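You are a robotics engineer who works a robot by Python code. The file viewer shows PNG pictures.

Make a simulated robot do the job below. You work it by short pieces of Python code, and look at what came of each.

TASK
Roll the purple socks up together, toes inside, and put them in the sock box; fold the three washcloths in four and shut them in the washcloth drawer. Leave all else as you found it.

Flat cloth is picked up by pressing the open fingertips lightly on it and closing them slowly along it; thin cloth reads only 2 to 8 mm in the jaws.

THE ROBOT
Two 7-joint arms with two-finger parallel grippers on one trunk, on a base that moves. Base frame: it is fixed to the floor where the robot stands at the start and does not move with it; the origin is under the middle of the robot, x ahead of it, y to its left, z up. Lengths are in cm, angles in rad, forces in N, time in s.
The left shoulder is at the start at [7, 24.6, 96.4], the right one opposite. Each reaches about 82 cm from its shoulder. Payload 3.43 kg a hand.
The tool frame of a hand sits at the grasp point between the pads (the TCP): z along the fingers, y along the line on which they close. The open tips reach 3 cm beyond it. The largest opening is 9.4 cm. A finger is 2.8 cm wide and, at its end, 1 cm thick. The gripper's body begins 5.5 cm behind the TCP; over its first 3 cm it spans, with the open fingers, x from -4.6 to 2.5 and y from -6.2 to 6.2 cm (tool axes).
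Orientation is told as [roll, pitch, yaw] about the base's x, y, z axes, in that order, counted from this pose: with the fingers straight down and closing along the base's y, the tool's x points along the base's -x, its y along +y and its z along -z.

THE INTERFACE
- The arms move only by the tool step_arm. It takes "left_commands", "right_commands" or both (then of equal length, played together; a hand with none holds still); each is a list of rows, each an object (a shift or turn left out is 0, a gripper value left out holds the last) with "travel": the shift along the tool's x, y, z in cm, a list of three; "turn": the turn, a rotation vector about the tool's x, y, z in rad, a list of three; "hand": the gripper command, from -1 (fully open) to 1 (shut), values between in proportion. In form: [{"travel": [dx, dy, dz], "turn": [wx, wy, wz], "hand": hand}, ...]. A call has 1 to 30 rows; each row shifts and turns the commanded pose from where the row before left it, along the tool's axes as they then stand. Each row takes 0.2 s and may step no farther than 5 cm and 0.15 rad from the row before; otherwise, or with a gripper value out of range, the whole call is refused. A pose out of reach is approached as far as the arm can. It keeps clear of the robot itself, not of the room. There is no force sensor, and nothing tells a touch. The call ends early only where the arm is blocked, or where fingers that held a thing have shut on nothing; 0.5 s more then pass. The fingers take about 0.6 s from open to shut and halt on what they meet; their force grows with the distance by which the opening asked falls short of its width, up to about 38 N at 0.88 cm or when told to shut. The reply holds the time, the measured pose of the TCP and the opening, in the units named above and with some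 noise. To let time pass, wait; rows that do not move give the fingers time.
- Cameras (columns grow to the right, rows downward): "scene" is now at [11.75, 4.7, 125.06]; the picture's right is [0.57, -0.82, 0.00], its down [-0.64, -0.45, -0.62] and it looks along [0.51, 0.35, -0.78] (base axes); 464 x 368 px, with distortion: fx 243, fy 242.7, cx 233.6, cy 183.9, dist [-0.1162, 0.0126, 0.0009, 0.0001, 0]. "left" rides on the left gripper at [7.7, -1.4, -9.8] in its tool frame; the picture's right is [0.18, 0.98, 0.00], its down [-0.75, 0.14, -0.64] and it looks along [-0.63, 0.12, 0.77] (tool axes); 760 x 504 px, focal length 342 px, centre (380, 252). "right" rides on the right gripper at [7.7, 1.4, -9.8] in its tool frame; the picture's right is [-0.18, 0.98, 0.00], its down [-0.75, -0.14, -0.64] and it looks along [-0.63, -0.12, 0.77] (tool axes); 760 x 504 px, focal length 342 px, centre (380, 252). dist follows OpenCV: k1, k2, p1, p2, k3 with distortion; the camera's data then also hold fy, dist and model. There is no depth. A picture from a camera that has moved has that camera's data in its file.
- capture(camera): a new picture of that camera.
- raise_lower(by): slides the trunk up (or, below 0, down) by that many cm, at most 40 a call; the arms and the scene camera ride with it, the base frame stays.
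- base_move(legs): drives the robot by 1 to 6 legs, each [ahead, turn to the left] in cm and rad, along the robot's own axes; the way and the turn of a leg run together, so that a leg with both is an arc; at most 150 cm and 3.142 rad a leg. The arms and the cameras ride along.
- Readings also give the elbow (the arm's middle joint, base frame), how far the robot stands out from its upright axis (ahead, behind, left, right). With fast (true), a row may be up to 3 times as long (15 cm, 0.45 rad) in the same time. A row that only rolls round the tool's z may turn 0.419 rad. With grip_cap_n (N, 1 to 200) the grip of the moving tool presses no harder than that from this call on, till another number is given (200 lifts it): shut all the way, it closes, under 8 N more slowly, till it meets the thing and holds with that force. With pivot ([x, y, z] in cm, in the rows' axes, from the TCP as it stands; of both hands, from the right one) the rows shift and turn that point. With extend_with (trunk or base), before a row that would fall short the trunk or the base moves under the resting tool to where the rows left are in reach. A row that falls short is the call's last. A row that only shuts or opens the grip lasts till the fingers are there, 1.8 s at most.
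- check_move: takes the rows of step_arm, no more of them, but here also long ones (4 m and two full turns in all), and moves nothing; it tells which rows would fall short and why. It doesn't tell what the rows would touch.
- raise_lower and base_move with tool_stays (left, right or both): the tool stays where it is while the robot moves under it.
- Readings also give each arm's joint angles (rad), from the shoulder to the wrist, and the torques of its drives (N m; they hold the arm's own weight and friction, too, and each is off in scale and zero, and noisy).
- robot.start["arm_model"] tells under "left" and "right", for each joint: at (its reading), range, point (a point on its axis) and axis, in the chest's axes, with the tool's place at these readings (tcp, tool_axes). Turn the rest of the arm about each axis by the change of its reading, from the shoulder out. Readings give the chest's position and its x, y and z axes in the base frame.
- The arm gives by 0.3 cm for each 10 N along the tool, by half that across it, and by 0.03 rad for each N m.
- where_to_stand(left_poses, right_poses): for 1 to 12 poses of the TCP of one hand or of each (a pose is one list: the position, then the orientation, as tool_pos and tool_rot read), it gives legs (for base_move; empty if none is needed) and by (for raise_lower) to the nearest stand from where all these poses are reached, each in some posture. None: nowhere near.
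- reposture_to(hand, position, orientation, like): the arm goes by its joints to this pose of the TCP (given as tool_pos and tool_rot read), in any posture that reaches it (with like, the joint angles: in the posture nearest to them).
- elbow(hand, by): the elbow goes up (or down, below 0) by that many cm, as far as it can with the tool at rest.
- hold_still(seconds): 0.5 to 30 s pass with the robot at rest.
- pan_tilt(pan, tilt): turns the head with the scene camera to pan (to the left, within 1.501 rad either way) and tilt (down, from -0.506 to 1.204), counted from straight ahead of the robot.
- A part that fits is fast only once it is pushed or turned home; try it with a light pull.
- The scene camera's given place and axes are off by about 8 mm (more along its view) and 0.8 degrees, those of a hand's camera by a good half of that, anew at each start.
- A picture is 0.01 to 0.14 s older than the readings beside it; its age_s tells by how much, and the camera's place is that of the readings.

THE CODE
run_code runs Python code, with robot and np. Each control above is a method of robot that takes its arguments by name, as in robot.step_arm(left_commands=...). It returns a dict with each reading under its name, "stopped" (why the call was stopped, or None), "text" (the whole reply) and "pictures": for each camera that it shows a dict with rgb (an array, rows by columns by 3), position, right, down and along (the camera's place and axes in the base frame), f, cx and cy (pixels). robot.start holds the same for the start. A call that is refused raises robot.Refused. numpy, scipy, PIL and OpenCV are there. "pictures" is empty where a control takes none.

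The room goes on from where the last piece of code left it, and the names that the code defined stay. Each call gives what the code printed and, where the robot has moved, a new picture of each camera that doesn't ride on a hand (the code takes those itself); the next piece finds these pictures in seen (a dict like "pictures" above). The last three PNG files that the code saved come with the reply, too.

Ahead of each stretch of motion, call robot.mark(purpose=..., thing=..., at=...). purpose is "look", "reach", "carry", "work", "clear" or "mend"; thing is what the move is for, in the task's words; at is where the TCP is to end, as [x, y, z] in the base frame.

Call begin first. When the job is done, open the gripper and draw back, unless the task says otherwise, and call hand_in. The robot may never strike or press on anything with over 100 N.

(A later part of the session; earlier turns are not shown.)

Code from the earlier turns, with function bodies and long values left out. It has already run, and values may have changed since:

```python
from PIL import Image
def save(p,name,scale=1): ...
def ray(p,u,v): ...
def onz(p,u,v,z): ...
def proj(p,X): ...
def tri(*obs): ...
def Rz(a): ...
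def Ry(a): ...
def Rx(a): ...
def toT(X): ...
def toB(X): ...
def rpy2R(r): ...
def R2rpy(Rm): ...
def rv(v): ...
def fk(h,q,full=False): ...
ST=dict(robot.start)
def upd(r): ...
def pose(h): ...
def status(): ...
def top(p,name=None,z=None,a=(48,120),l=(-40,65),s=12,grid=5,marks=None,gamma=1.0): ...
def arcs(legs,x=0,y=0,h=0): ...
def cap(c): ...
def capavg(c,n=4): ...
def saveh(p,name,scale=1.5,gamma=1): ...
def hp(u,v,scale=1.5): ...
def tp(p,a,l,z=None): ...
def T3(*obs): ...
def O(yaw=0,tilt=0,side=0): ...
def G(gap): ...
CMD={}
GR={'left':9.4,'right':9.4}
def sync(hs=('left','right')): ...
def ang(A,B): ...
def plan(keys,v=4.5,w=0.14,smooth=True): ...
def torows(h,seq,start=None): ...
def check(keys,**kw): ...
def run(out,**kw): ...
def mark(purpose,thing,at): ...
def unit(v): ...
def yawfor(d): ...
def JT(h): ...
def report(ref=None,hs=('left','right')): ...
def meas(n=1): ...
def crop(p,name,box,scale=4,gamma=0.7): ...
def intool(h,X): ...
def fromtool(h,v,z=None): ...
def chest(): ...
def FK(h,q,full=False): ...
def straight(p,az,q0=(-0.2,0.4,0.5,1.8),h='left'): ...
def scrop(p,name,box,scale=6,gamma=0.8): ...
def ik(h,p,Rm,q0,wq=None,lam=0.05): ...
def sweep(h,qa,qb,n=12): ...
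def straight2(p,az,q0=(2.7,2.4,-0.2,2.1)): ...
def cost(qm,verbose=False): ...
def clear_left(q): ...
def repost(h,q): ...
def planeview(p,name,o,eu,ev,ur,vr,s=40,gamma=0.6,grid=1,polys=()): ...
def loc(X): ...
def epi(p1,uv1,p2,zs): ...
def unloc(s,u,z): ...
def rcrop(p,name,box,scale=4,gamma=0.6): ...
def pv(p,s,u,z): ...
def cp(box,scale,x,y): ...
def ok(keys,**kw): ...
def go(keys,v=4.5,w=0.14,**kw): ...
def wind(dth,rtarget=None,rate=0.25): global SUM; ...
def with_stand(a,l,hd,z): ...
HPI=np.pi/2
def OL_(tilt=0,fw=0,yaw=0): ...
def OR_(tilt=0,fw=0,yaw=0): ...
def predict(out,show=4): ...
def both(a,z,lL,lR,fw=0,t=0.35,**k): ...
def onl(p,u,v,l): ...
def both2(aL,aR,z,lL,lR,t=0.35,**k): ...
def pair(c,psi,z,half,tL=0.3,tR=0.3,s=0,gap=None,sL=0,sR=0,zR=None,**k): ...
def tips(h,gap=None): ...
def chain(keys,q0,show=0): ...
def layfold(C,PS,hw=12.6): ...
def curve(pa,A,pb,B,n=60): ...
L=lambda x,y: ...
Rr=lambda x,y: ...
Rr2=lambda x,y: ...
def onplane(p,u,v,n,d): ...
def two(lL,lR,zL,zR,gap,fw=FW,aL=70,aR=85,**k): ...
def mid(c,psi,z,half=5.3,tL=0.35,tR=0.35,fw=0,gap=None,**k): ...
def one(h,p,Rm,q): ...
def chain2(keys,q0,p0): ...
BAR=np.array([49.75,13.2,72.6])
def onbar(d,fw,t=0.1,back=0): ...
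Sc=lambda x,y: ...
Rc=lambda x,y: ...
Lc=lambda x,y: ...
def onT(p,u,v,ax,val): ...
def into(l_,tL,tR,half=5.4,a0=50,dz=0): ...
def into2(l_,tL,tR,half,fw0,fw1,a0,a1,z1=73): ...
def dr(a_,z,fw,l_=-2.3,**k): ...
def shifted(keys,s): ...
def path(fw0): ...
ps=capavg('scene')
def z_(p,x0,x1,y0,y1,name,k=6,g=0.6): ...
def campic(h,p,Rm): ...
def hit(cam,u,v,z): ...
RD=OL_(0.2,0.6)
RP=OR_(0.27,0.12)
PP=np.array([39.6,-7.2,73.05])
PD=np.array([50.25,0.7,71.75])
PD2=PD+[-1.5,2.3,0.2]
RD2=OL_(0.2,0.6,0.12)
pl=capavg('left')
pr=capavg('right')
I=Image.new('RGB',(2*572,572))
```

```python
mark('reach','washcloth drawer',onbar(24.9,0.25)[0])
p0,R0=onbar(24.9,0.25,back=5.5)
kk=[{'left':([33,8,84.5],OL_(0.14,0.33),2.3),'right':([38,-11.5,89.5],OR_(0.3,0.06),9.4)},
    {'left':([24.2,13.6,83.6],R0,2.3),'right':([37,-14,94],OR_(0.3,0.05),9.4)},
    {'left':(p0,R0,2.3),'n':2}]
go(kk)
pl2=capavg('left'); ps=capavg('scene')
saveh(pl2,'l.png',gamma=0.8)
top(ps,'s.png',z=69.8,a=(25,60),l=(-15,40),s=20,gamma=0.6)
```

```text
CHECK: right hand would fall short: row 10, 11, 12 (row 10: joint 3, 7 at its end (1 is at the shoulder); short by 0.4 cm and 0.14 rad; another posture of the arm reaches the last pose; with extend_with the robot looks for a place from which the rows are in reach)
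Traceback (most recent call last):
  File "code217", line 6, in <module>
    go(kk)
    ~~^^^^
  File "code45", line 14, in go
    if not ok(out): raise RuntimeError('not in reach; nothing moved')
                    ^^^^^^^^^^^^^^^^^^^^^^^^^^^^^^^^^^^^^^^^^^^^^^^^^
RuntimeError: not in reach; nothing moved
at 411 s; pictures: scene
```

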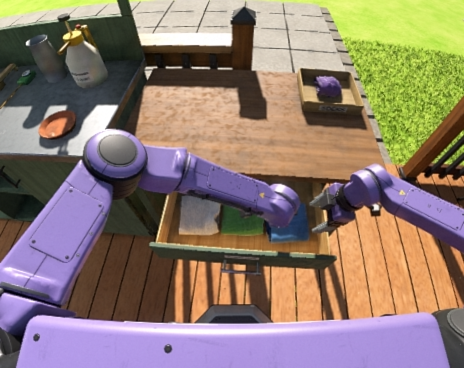

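```python
out=plan(kk); print(len(out['left'])); predict(out,show=1); print(CMD['right'],GR)
```

```text
26
left 0 [40.33  2.5  82.21] [ 1.57 -0.09  1.02  1.57 -1.85 -1.03  0.44] 0.0 elb [ 30.1   34.91 116.71]
left 1 [39.67  3.   82.42] [ 1.59 -0.06  1.01  1.62 -1.88 -0.99  0.34] 0.0 elb [ 30.19  35.65 117.31]
left 2 [39.    3.5  82.62] [ 1.61 -0.04  0.99  1.67 -1.91 -0.96  0.23] 0.0 elb [ 30.25  36.34 117.94]
left 3 [38.33  4.   82.83] [ 1.64 -0.02  0.97  1.71 -1.94 -0.92  0.12] 0.0 elb [ 30.28  36.96 118.61]
left 4 [37.67  4.5  83.04] [ 1.66 -0.    0.96  1.76 -1.96 -0.88  0.01] 0.0 elb [ 30.27  37.52 119.32]
left 5 [37.    5.   83.25] [ 1.69  0.01  0.94  1.79 -1.98 -0.83 -0.11] 0.0 elb [ 30.24  37.99 120.09]
left 6 [36.33  5.5  83.46] [ 1.72  0.03  0.92  1.83 -1.99 -0.79 -0.23] 0.0 elb [ 30.18  38.36 120.91]
left 7 [35.67  6.   83.67] [ 1.75  0.03  0.9   1.86 -2.   -0.74 -0.35] 0.0 elb [ 30.08  38.62 121.81]
left 8 [35.    6.5  83.88] [ 1.79  0.04  0.87  1.89 -2.   -0.69 -0.48] 0.0 elb [ 29.95  38.74 122.77]
left 9 [34.33  7.   84.08] [ 1.83  0.04  0.85  1.92 -2.   -0.63 -0.61] 0.0 elb [ 29.77  38.72 123.82]
left 10 [33.67  7.5  84.29] [ 1.87  0.03  0.82  1.95 -1.99 -0.58 -0.73] 0.0 elb [ 29.54  38.52 124.96]
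left 11 [33.   8.  84.5] [ 1.91  0.01  0.79  1.97 -1.98 -0.52 -0.86] 0.0 elb [ 29.24  38.12 126.18]
left 12 [32.27  8.47 84.42] [ 1.88  0.05  0.82  2.   -2.01 -0.61 -0.69] 0.0 elb [ 29.43  39.09 125.31]
left 13 [31.53  8.93 84.35] [ 1.85  0.07  0.84  2.04 -2.02 -0.7  -0.52] 0.0 elb [ 29.56  39.79 124.55]
left 14 [30.8   9.4  84.28] [ 1.83  0.09  0.86  2.07 -2.03 -0.78 -0.35] 0.0 elb [ 29.66  40.3  123.89]
left 15 [30.07  9.87 84.2 ] [ 1.81  0.1   0.87  2.09 -2.02 -0.86 -0.19] 0.0 elb [ 29.73  40.66 123.31]
left 16 [29.33 10.33 84.12] [ 1.79  0.11  0.89  2.11 -2.01 -0.93 -0.03] 0.0 elb [ 29.79  40.91 122.8 ]
left 17 [28.6  10.8  84.05] [ 1.77  0.12  0.9   2.14 -1.99 -0.99  0.12] 0.0 elb [ 29.83  41.07 122.34]
left 18 [27.87 11.27 83.97] [ 1.75  0.12  0.91  2.15 -1.97 -1.05  0.27] 0.0 elb [ 29.87  41.18 121.93]
left 19 [27.13 11.73 83.9 ] [ 1.74  0.13  0.92  2.17 -1.95 -1.1   0.42] 0.0 elb [ 29.91  41.25 121.56]
left 20 [26.4  12.2  83.82] [ 1.73  0.13  0.92  2.19 -1.92 -1.14  0.56] 0.0 elb [ 29.94  41.3  121.23]
left 21 [25.67 12.67 83.75] [ 1.72  0.13  0.93  2.2  -1.89 -1.18  0.7 ] 0.0 elb [ 29.96  41.35 120.92]
left 22 [24.93 13.13 83.67] [ 1.71  0.13  0.94  2.21 -1.86 -1.22  0.84] 0.0 elb [ 29.97  41.42 120.64]
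left 23 [24.2 13.6 83.6] [ 1.7   0.14  0.94  2.22 -1.83 -1.25  0.97] 0.0 elb [ 29.98  41.53 120.38]
left 24 [23.68 13.74 81.43] [ 1.64  0.12  0.9   2.19 -1.9  -1.24  1.  ] 0.0 elb [ 30.1   41.06 118.68]
left 25 [23.15 13.89 79.25] [ 1.59  0.1   0.86  2.16 -1.96 -1.24  1.03] 0.0 elb [ 30.11  40.62 116.95]
right 0 [38.92 -9.21 85.38] [0.7  1.31 2.04 2.11 1.03 1.26 2.14] 0.0 elb [ 14.45 -38.03 111.64]
right 1 [38.83 -9.42 85.75] [0.69 1.33 2.06 2.11 1.07 1.24 2.24] 0.0 elb [ 14.11 -38.23 111.95]
right 2 [38.75 -9.62 86.12] [0.68 1.35 2.08 2.11 1.12 1.22 2.35] 0.0 elb [ 13.75 -38.43 112.3 ]
right 3 [38.67 -9.83 86.5 ] [0.66 1.37 2.09 2.11 1.17 1.2  2.46] 0.0 elb [ 13.36 -38.64 112.7 ]
right 4 [ 38.58 -10.04  86.88] [0.65 1.39 2.1  2.11 1.21 1.18 2.57] 0.0 elb [ 12.96 -38.85 113.13]
right 5 [ 38.5  -10.25  87.25] [0.64 1.41 2.12 2.12 1.26 1.15 2.68] 0.0 elb [ 12.53 -39.05 113.61]
right 6 [ 38.42 -10.46  87.62] [0.63 1.44 2.12 2.12 1.31 1.11 2.8 ] 0.0 elb [ 12.1  -39.25 114.14]
right 7 [ 38.33 -10.67  88.  ] [0.62 1.46 2.13 2.13 1.35 1.08 2.91] 0.0 elb [ 11.66 -39.45 114.7 ]
right 8 [ 38.25 -10.88  88.38] [0.21 1.45 2.56 2.13 1.35 1.1  2.99] 0.36 elb [ 10.62 -39.54 113.79]
right 9 [ 38.17 -11.08  88.75] [0.19 1.5  2.56 2.1  1.51 1.04 2.99] 2.09 elb [ 10.26 -39.81 115.21]
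right 10 [ 38.08 -11.29  89.12] [0.13 1.62 2.56 2.1  1.75 0.9  2.99] 3.55 elb [  9.63 -40.1  118.4 ]
right 11 [ 38.  -11.5  89.5] [0.03 1.81 2.56 2.17 2.07 0.66 2.99] 4.42 elb [  9.43 -39.64 123.68]
right 12 [ 37.92 -11.71  89.88] [0.03 1.83 2.56 2.18 2.09 0.66 2.99] 4.24 elb [  9.39 -39.53 124.29]
right 13 [ 37.83 -11.92  90.25] [0.03 1.85 2.56 2.19 2.11 0.65 2.99] 4.05 elb [  9.34 -39.42 124.84]
right 14 [ 37.75 -12.12  90.62] [0.04 1.87 2.56 2.2  2.12 0.65 2.99] 3.87 elb [  9.28 -39.31 125.35]
right 15 [ 37.67 -12.33  91.  ] [0.04 1.88 2.56 2.2  2.13 0.65 2.99] 3.68 elb [  9.21 -39.19 125.83]
right 16 [ 37.58 -12.54  91.38] [0.05 1.9  2.56 2.21 2.14 0.66 2.99] 3.49 elb [  9.14 -39.08 126.28]
right 17 [ 37.5  -12.75  91.75] [0.06 1.91 2.56 2.22 2.15 0.66 2.99] 3.31 elb [  9.06 -38.97 126.71]
right 18 [ 37.42 -12.96  92.12] [0.06 1.93 2.56 2.22 2.16 0.66 2.99] 3.12 elb [  8.97 -38.86 127.11]
right 19 [ 37.33 -13.17  92.5 ] [0.07 1.94 2.56 2.23 2.17 0.67 2.99] 2.93 elb [  8.87 -38.75 127.49]
right 20 [ 37.25 -13.38  92.88] [0.08 1.95 2.56 2.23 2.18 0.67 2.99] 2.75 elb [  8.77 -38.64 127.85]
right 21 [ 37.17 -13.58  93.25] [0.09 1.96 2.56 2.23 2.19 0.68 2.99] 2.56 elb [  8.66 -38.54 128.19]
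right 22 [ 37.08 -13.79  93.62] [0.09 1.98 2.56 2.24 2.19 0.69 2.99] 2.38 elb [  8.54 -38.43 128.52]
right 23 [ 37. -14.  94.] [0.1  1.99 2.56 2.24 2.2  0.7  2.99] 2.19 elb [  8.41 -38.33 128.82]
right 24 [ 37. -14.  94.] [0.1  1.99 2.56 2.24 2.2  0.7  2.99] 2.19 elb [  8.41 -38.33 128.82]
right 25 [ 37. -14.  94.] [0.1  1.99 2.56 2.24 2.2  0.7  2.99] 2.19 elb [  8.41 -38.33 128.82]
(array([39., -9., 85.]), array([[ 0.02, -1.  ,  0.08],
       [-0.96,  0.  ,  0.3 ],
       [-0.29, -0.08, -0.95]])) {'left': 2.3, 'right': 7.0}
at 411 s; pictures: none, as the robot has not moved
```

```python
for k_ in kk:
    for h in ('left','right'):
        if h in k_: print(h,k_[h][0],np.round(R2rpy(k_[h][1]),2),k_[h][2])
print(np.round(R2rpy(OL_(0.14,0.33)),2),np.round(R2rpy(OR_(0.3,0.06)),2),np.round(R2rpy(CMD['left'][1]),2),np.round(R2rpy(CMD['right'][1]),2),HPI)
```

```text
left [33, 8, 84.5] [ 0.   -0.47 -1.7 ] 2.3
right [38, -11.5, 89.5] [-0.45 -0.64  1.66] 9.4
left [24.2, 13.6, 83.6] [-0.36 -0.34  0.04] 2.3
right [37, -14, 94] [-0.44 -0.64  1.65] 9.4
left [23.15 13.89 79.25] [-0.36 -0.34  0.04] 2.3
[ 0.   -0.47 -1.7 ] [-0.45 -0.64  1.66] [-0.45 -0.51  0.05] [-0.55 -0.01 -3.09] 1.5707963267948966
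at 411 s; pictures: none, as the robot has not moved
```

```python
R0=np.diag([-1.,1,-1])
assert ang(OL_(0.18,0.42),CMD['left'][1])<1e-3 and ang(OR_(0.3,0.08),CMD['right'][1])<1e-3
pH,RH=onbar(24.9,0.25,back=5.5)
kk=[{'left':([33,8,84.5],OL_(0.14,0.33),2.3),'right':([38,-11.5,89.5],OR_(0.3,0.06),9.4)},
    {'left':([24.2,13.6,83.6],RH,2.3),'right':([37,-14,94],OR_(0.3,0.05),9.4)},
    {'left':(pH,RH,2.3),'n':2}]
assert len(plan(kk)['left'])<=9
mark('reach','washcloth drawer',onbar(24.9,0.25)[0])
go(kk)
pl2=capavg('left'); ps=capavg('scene')
saveh(pl2,'l.png',gamma=0.8)
top(ps,'s.png',z=69.8,a=(25,60),l=(-15,40),s=20,gamma=0.6)
```

```text
left at [23.27 13.95 79.18] err [ 0.12  0.06 -0.07] rot err 0.005 gap 2.3 q [1.583, 0.099, 0.857, 2.149, -1.967, -1.227, 1.016]
right at [ 37.14 -14.01  93.9 ] err [ 0.14 -0.01 -0.1 ] rot err 0.003 gap 9.41 q [0.791, 1.56, 2.14, 2.229, 1.239, 1.388, 1.864]
at 414 s; pictures: scene, l.png, s.png
```

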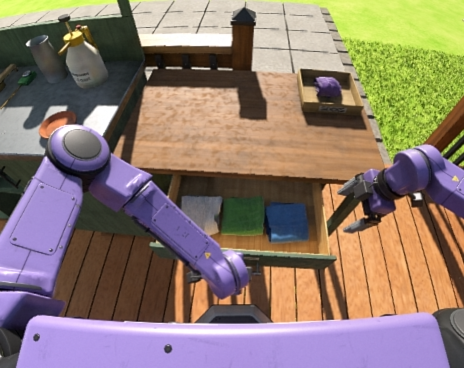

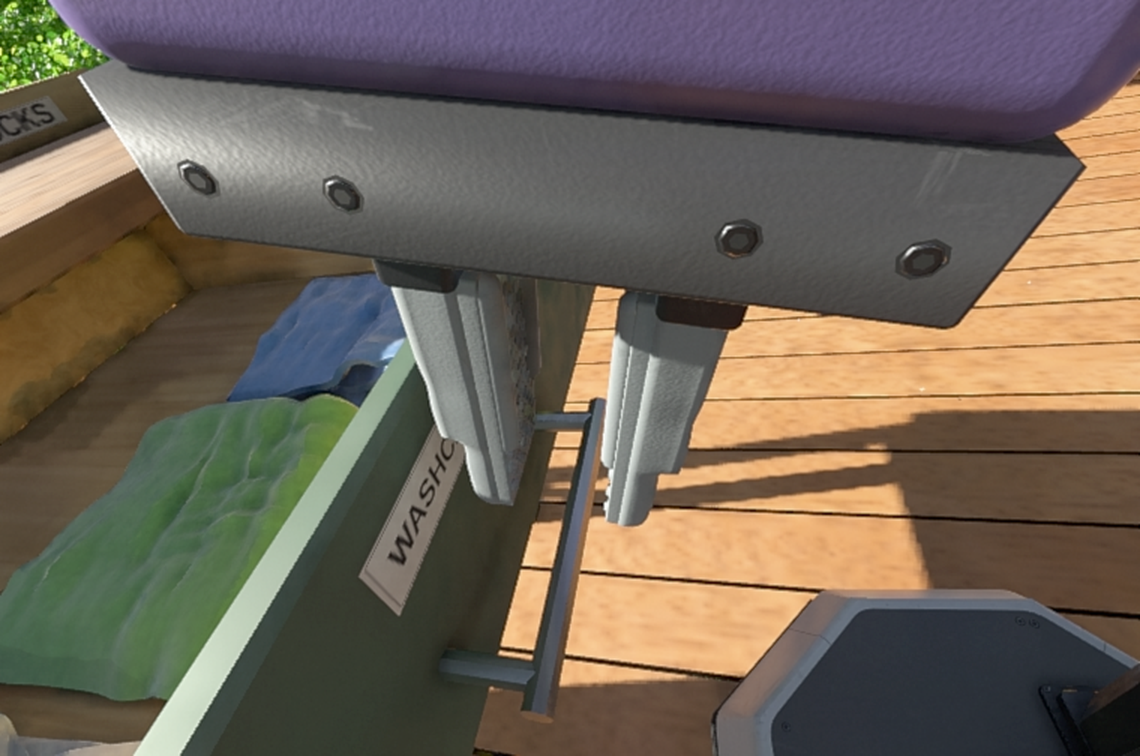

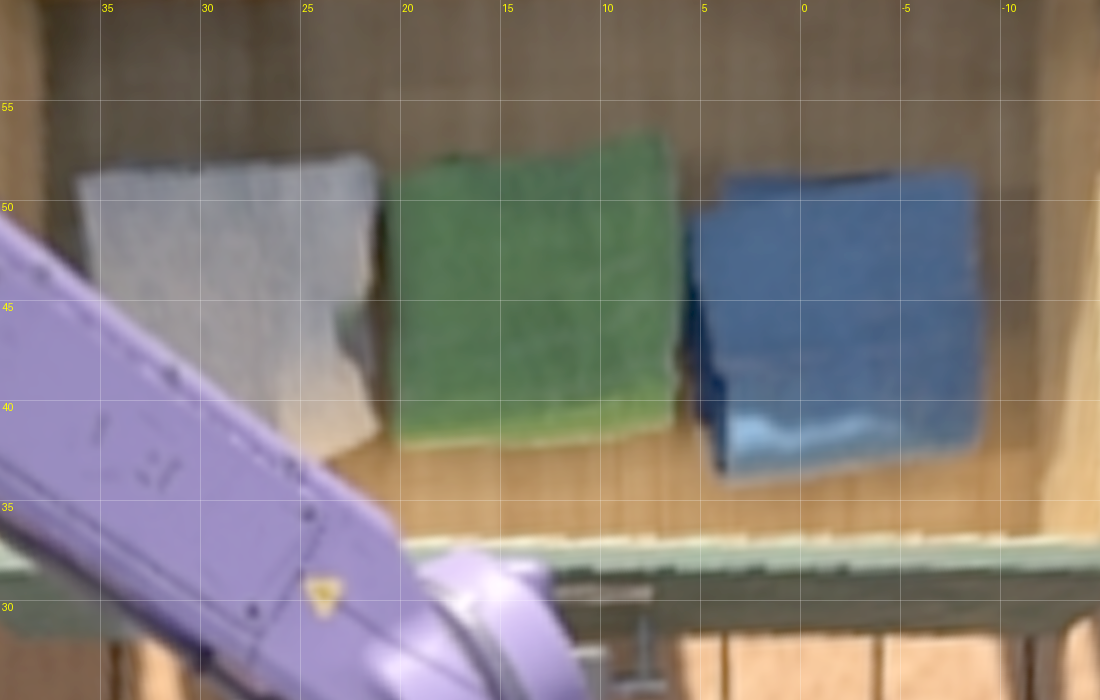

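```python
e1=onT(pl2,*hp(538,716),2,72.6); e2=onT(pl2,*hp(597,404),2,72.6); print(e1,e2)
aB=(e1[0]+e2[0])/2; d0=49.75-aB; print(aB,d0)
assert 24.3<d0<25.5
pg,Rg=onbar(d0,0.25); pg=pg+[-0.1,0,0]
go([{'left':(pg,Rg,2.3),'n':3},{'left':(pg,Rg,0),'n':3}])
pl2=cap('left'); saveh(pl2,'l.png',gamma=0.8)
for f_ in ('torques',):
    print({k:v for k,v in ST.items() if 'torq' in k})
```

```text
[24.76 19.26 72.6 ] [24.84  7.94 72.6 ]
24.8 24.95
left at [24.46 13.36 73.86] err [ 0.11  0.03 -0.09] rot err 0.011 gap 0.94 q [1.457, 0.058, 0.799, 1.981, -2.068, -1.157, 0.965]
{'left_joint torques': [10.59, -0.18, 6.82, 1.74, -0.19, 0.19, 0.39], 'right_joint torques': [7.46, 8.39, 7.82, 0.56, 0.13, -0.14, 0.04]}
at 416 s; pictures: scene, l.png
```

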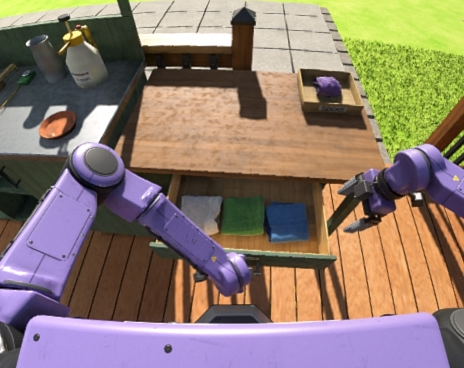

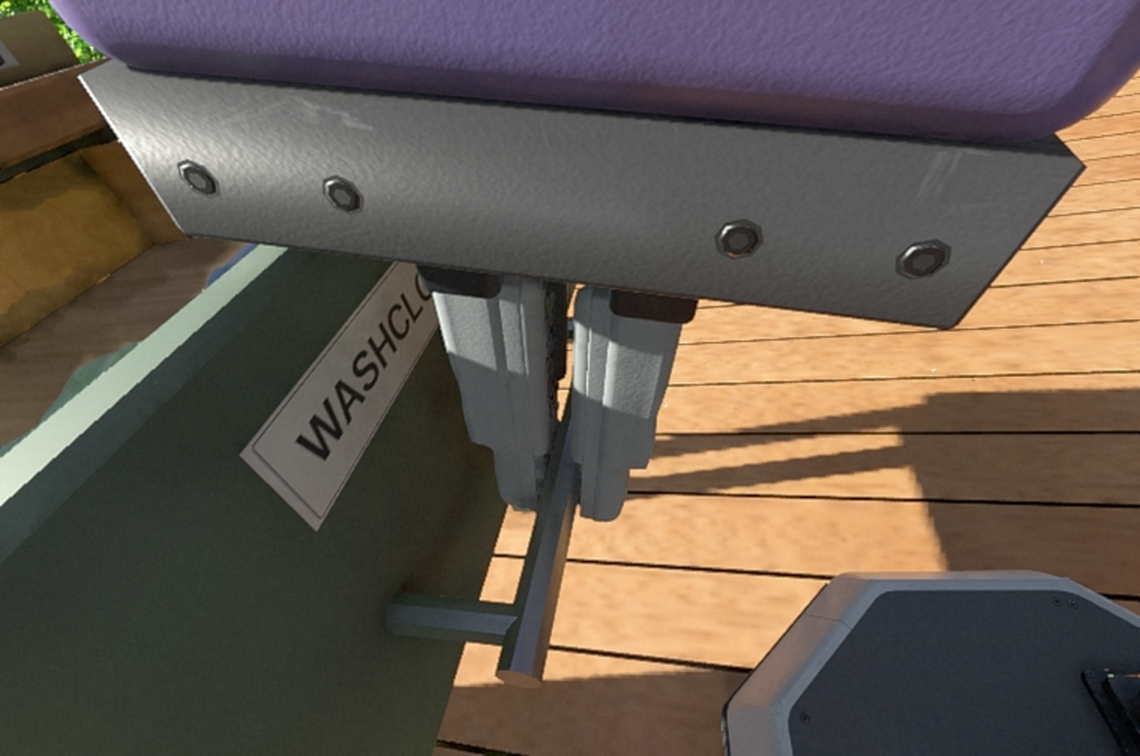

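```python
mark('work','washcloth drawer',onbar(0,0.6)[0])
kk=[{'left':onbar(23.5,0.27),'n':2},{'left':onbar(19,0.35),'n':3},{'left':onbar(12,0.47),'n':4},{'left':onbar(6,0.56),'n':3},{'left':onbar(2,0.6),'n':3},{'left':onbar(0,0.6),'n':3}]
go(kk)
p_,R_=pose('left'); print('bar now',p_+1.4*R_[:,2],{k:v for k,v in ST.items() if 'left_joint torq' in k})
pl2=cap('left'); saveh(pl2,'l.png',gamma=0.7)
```

```text
left at [48.14 13.16 73.52] err [-0.83 -0.18 -0.23] rot err 0.031 gap 0.94 q [1.452, -0.01, 0.787, 1.37, -2.18, -0.833, 0.593]
bar now [48.89 13.01 72.35] {'left_joint torques': [25.49, 2.33, 8.67, -10.2, -2.24, -1.82, 0.18]}
at 420 s; pictures: scene, l.png
```

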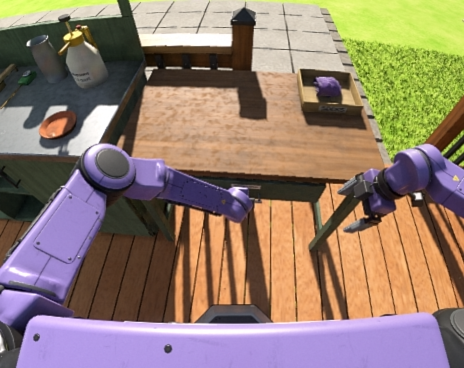

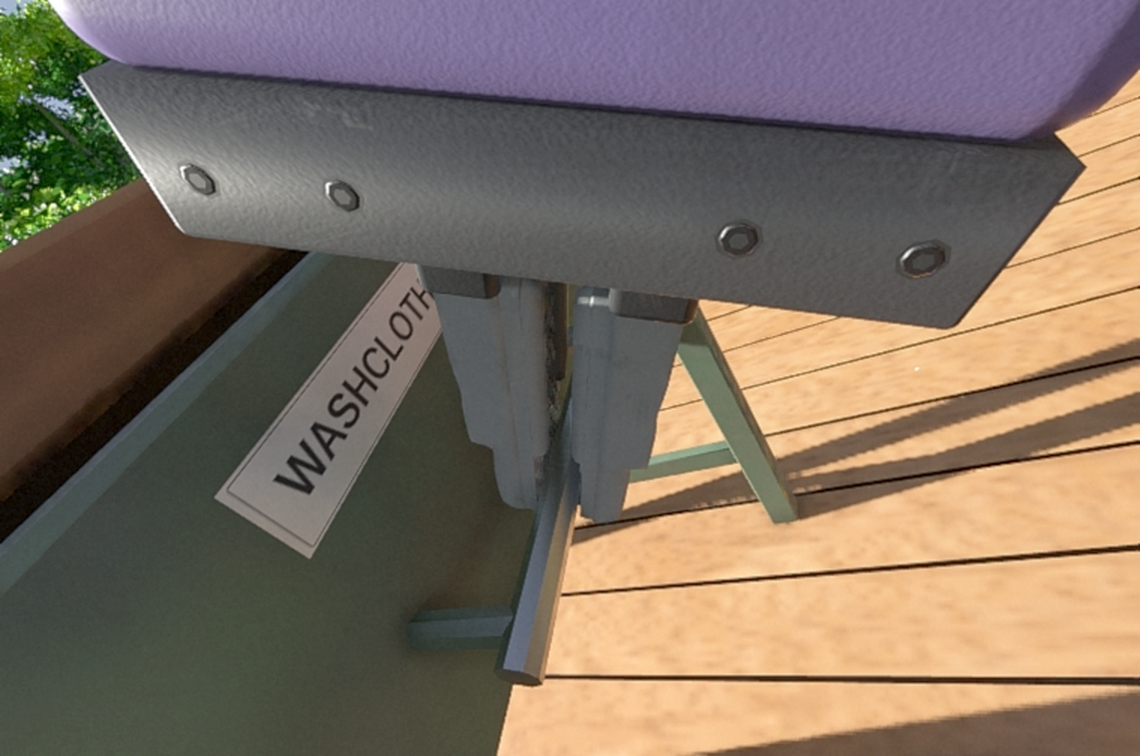

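```python
go([{'left':onbar(-1.35,0.63),'n':4}])
p_,R_=pose('left'); print('bar now',p_+1.4*R_[:,2],{k:v for k,v in ST.items() if 'left_joint torq' in k})
pl2=cap('left'); saveh(pl2,'l.png',gamma=0.7)
```

```text
left at [49.29 13.14 73.49] err [-0.99 -0.19 -0.24] rot err 0.036 gap 0.94 q [1.442, -0.024, 0.78, 1.323, -2.196, -0.815, 0.588]
bar now [50.07 12.99 72.34] {'left_joint torques': [26.97, 3.36, 8.7, -12.02, -2.56, -2.38, 0.14]}
at 421 s; pictures: scene, l.png
```

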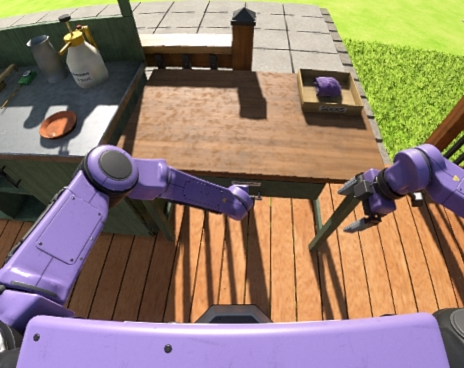

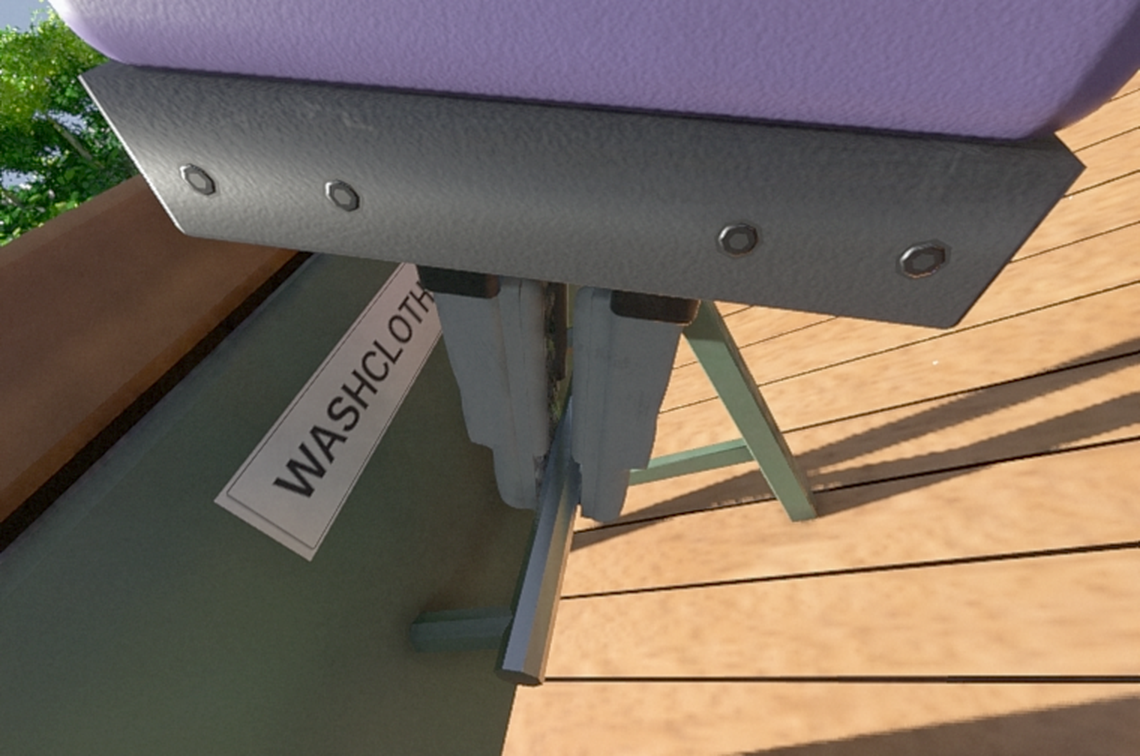

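```python
go([{'left':onbar(-1.85,0.63),'n':2}])
p_,R_=pose('left'); print('bar now',p_+1.4*R_[:,2],{k:v for k,v in ST.items() if 'left_joint torq' in k})
```

```text
left at [49.29 13.14 73.49] err [-1.49 -0.19 -0.24] rot err 0.037 gap 0.94 q [1.442, -0.03, 0.778, 1.316, -2.187, -0.808, 0.578]
bar now [50.07 13.   72.34] {'left_joint torques': [31.5, 4.43, 9.55, -15.7, -3.16, -2.61, 0.14]}
at 422 s; pictures: scene
```

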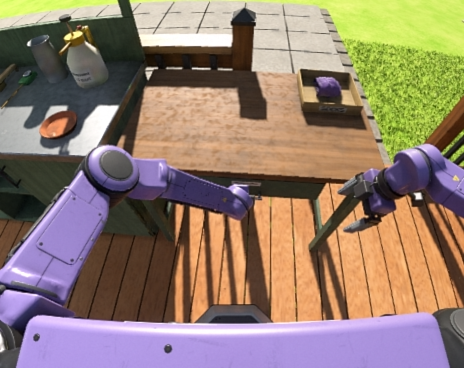

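```python
pe,Re=onbar(-0.25,0.61); pe=pe+[0,-0.1,-0.1]
mark('clear','washcloth drawer',[34,20,90])
go([{'left':(pe,Re,0),'n':2},{'left':(pe,Re,2.3),'n':3},{'left':(pe-5*Re[:,2],Re,2.3),'n':2},{'left':([40,16,83],OL_(0.15,0.5),6)},{'left':([34,20,90],OL_(0.2,0.35),9.4)}])
pl=capavg('left');pr=capavg('right');ps=capavg('scene')
saveh(pl,'l.png',gamma=0.7);saveh(pr,'r.png',gamma=0.7)
Image.fromarray(np.asarray(ps['rgb'])).resize((1392,1104),Image.LANCZOS).save('s.png'); status()
```

```text
left at [34.14 19.96 89.84] err [ 0.14 -0.04 -0.16] rot err 0.004 gap 9.41 q [1.99, 0.457, 0.836, 2.265, -1.861, -0.92, 0.569]
left [34.14 19.96 89.84] [ 0.35 -0.19 -1.64] gap 9.41 q [1.99, 0.457, 0.836, 2.265, -1.861, -0.92, 0.569] elb [ 25.69  50.49 127.6 ]
right [ 37.19 -14.03  93.86] [-0.05 -0.3   1.59] gap 9.41 q [0.794, 1.562, 2.142, 2.231, 1.241, 1.393, 1.864] elb [ 10.17 -40.   117.7 ]
t 425.5 base [-4.22 12.82] 0.075 chest [ -3.91  12.65 118.45] out [45.0, 27.0, 43.0, 60.0] stopped None
at 425 s; pictures: scene, l.png, r.png, s.png
```

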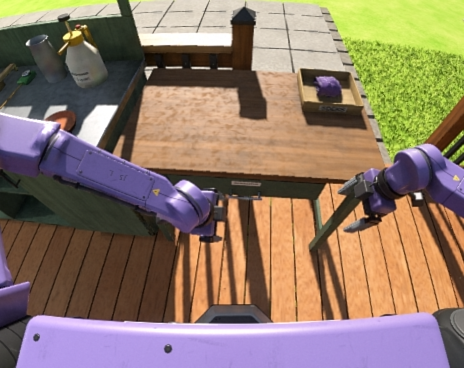

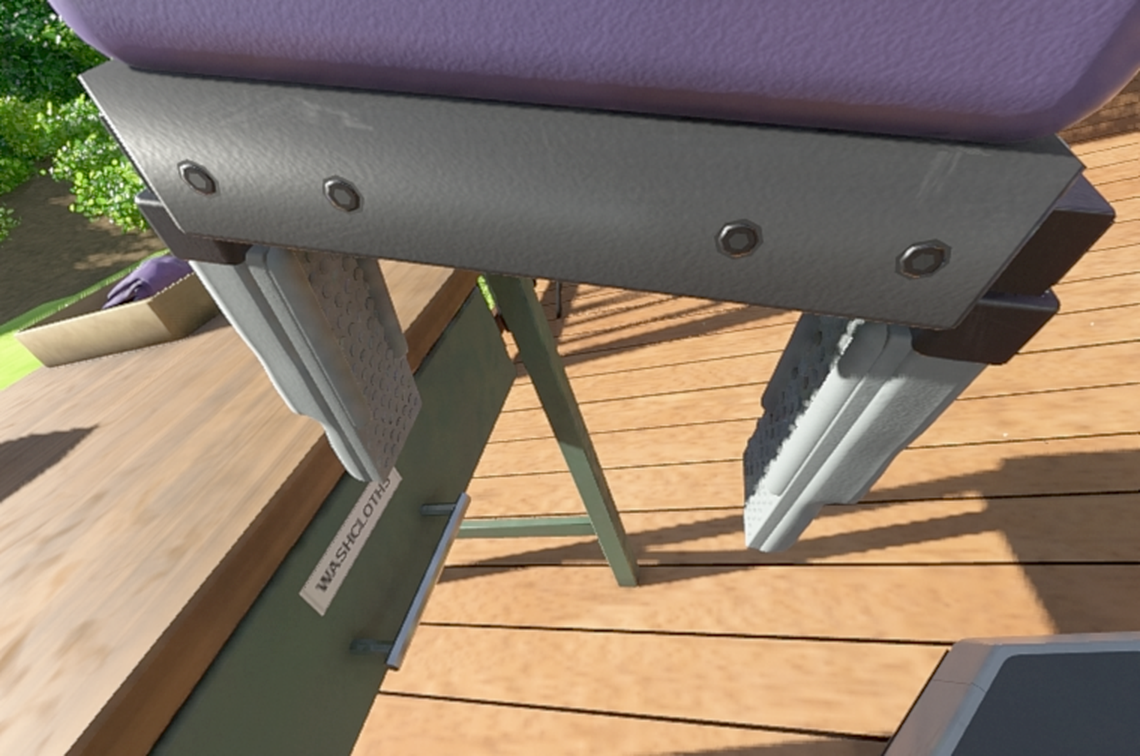

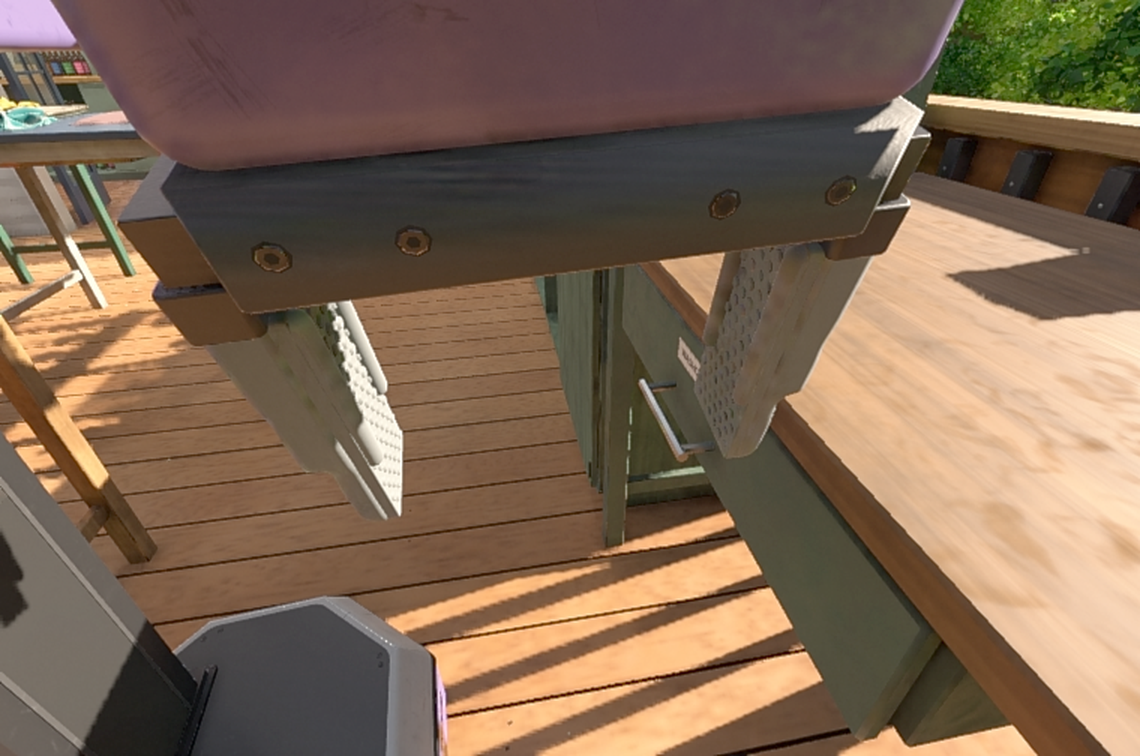

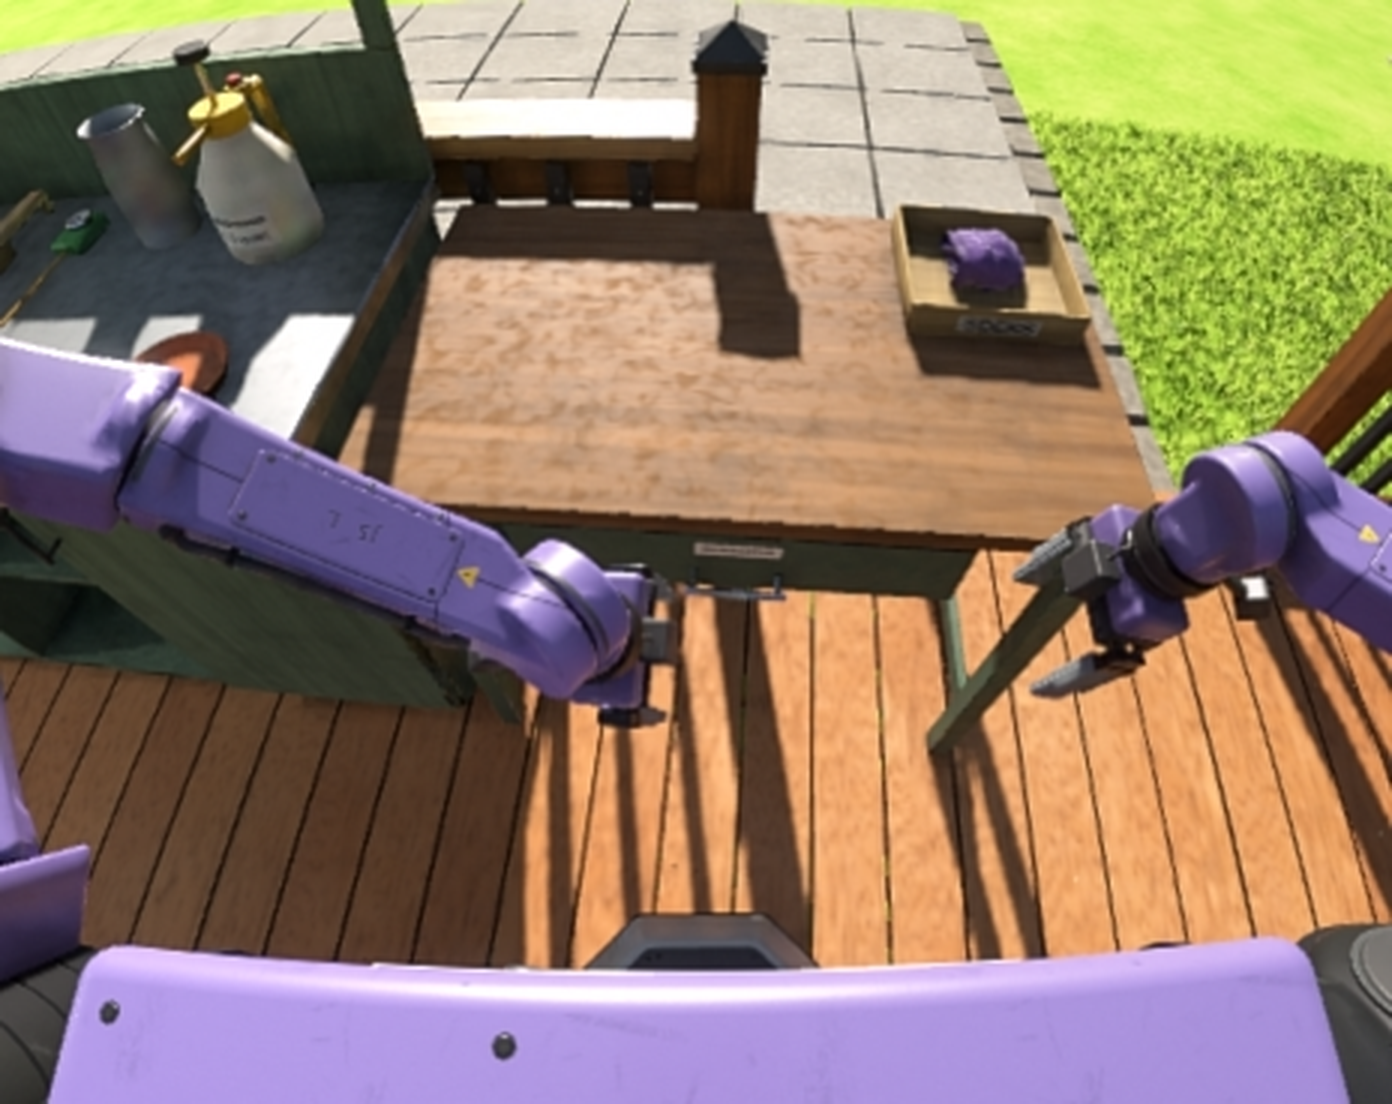

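```python
print(onT(pl,*hp(394,667),2,72.6),onT(pl,*hp(465,496),2,72.6),onT(pr,*hp(682,458),2,72.6),'shut was',BAR)
Image.fromarray(np.asarray(ps['rgb'])[55:125,285:375]).resize((1080,840),Image.LANCZOS).save('s.png')
```

```text
[49.92 19.35 72.6 ] [50.06  7.71 72.6 ] [49.76  5.32 72.6 ] shut was [49.75 13.2  72.6 ]
at 425 s; pictures: s.png
```

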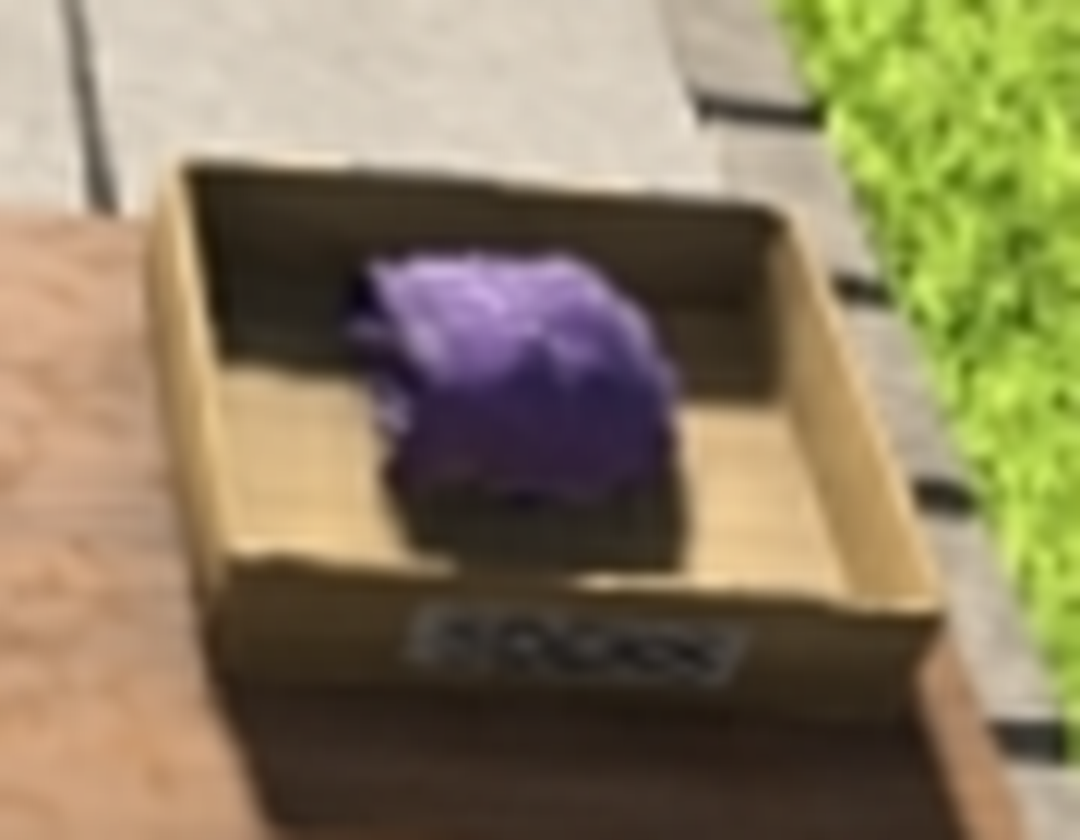

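Request:
hand_in()

```text
Handed in.
```

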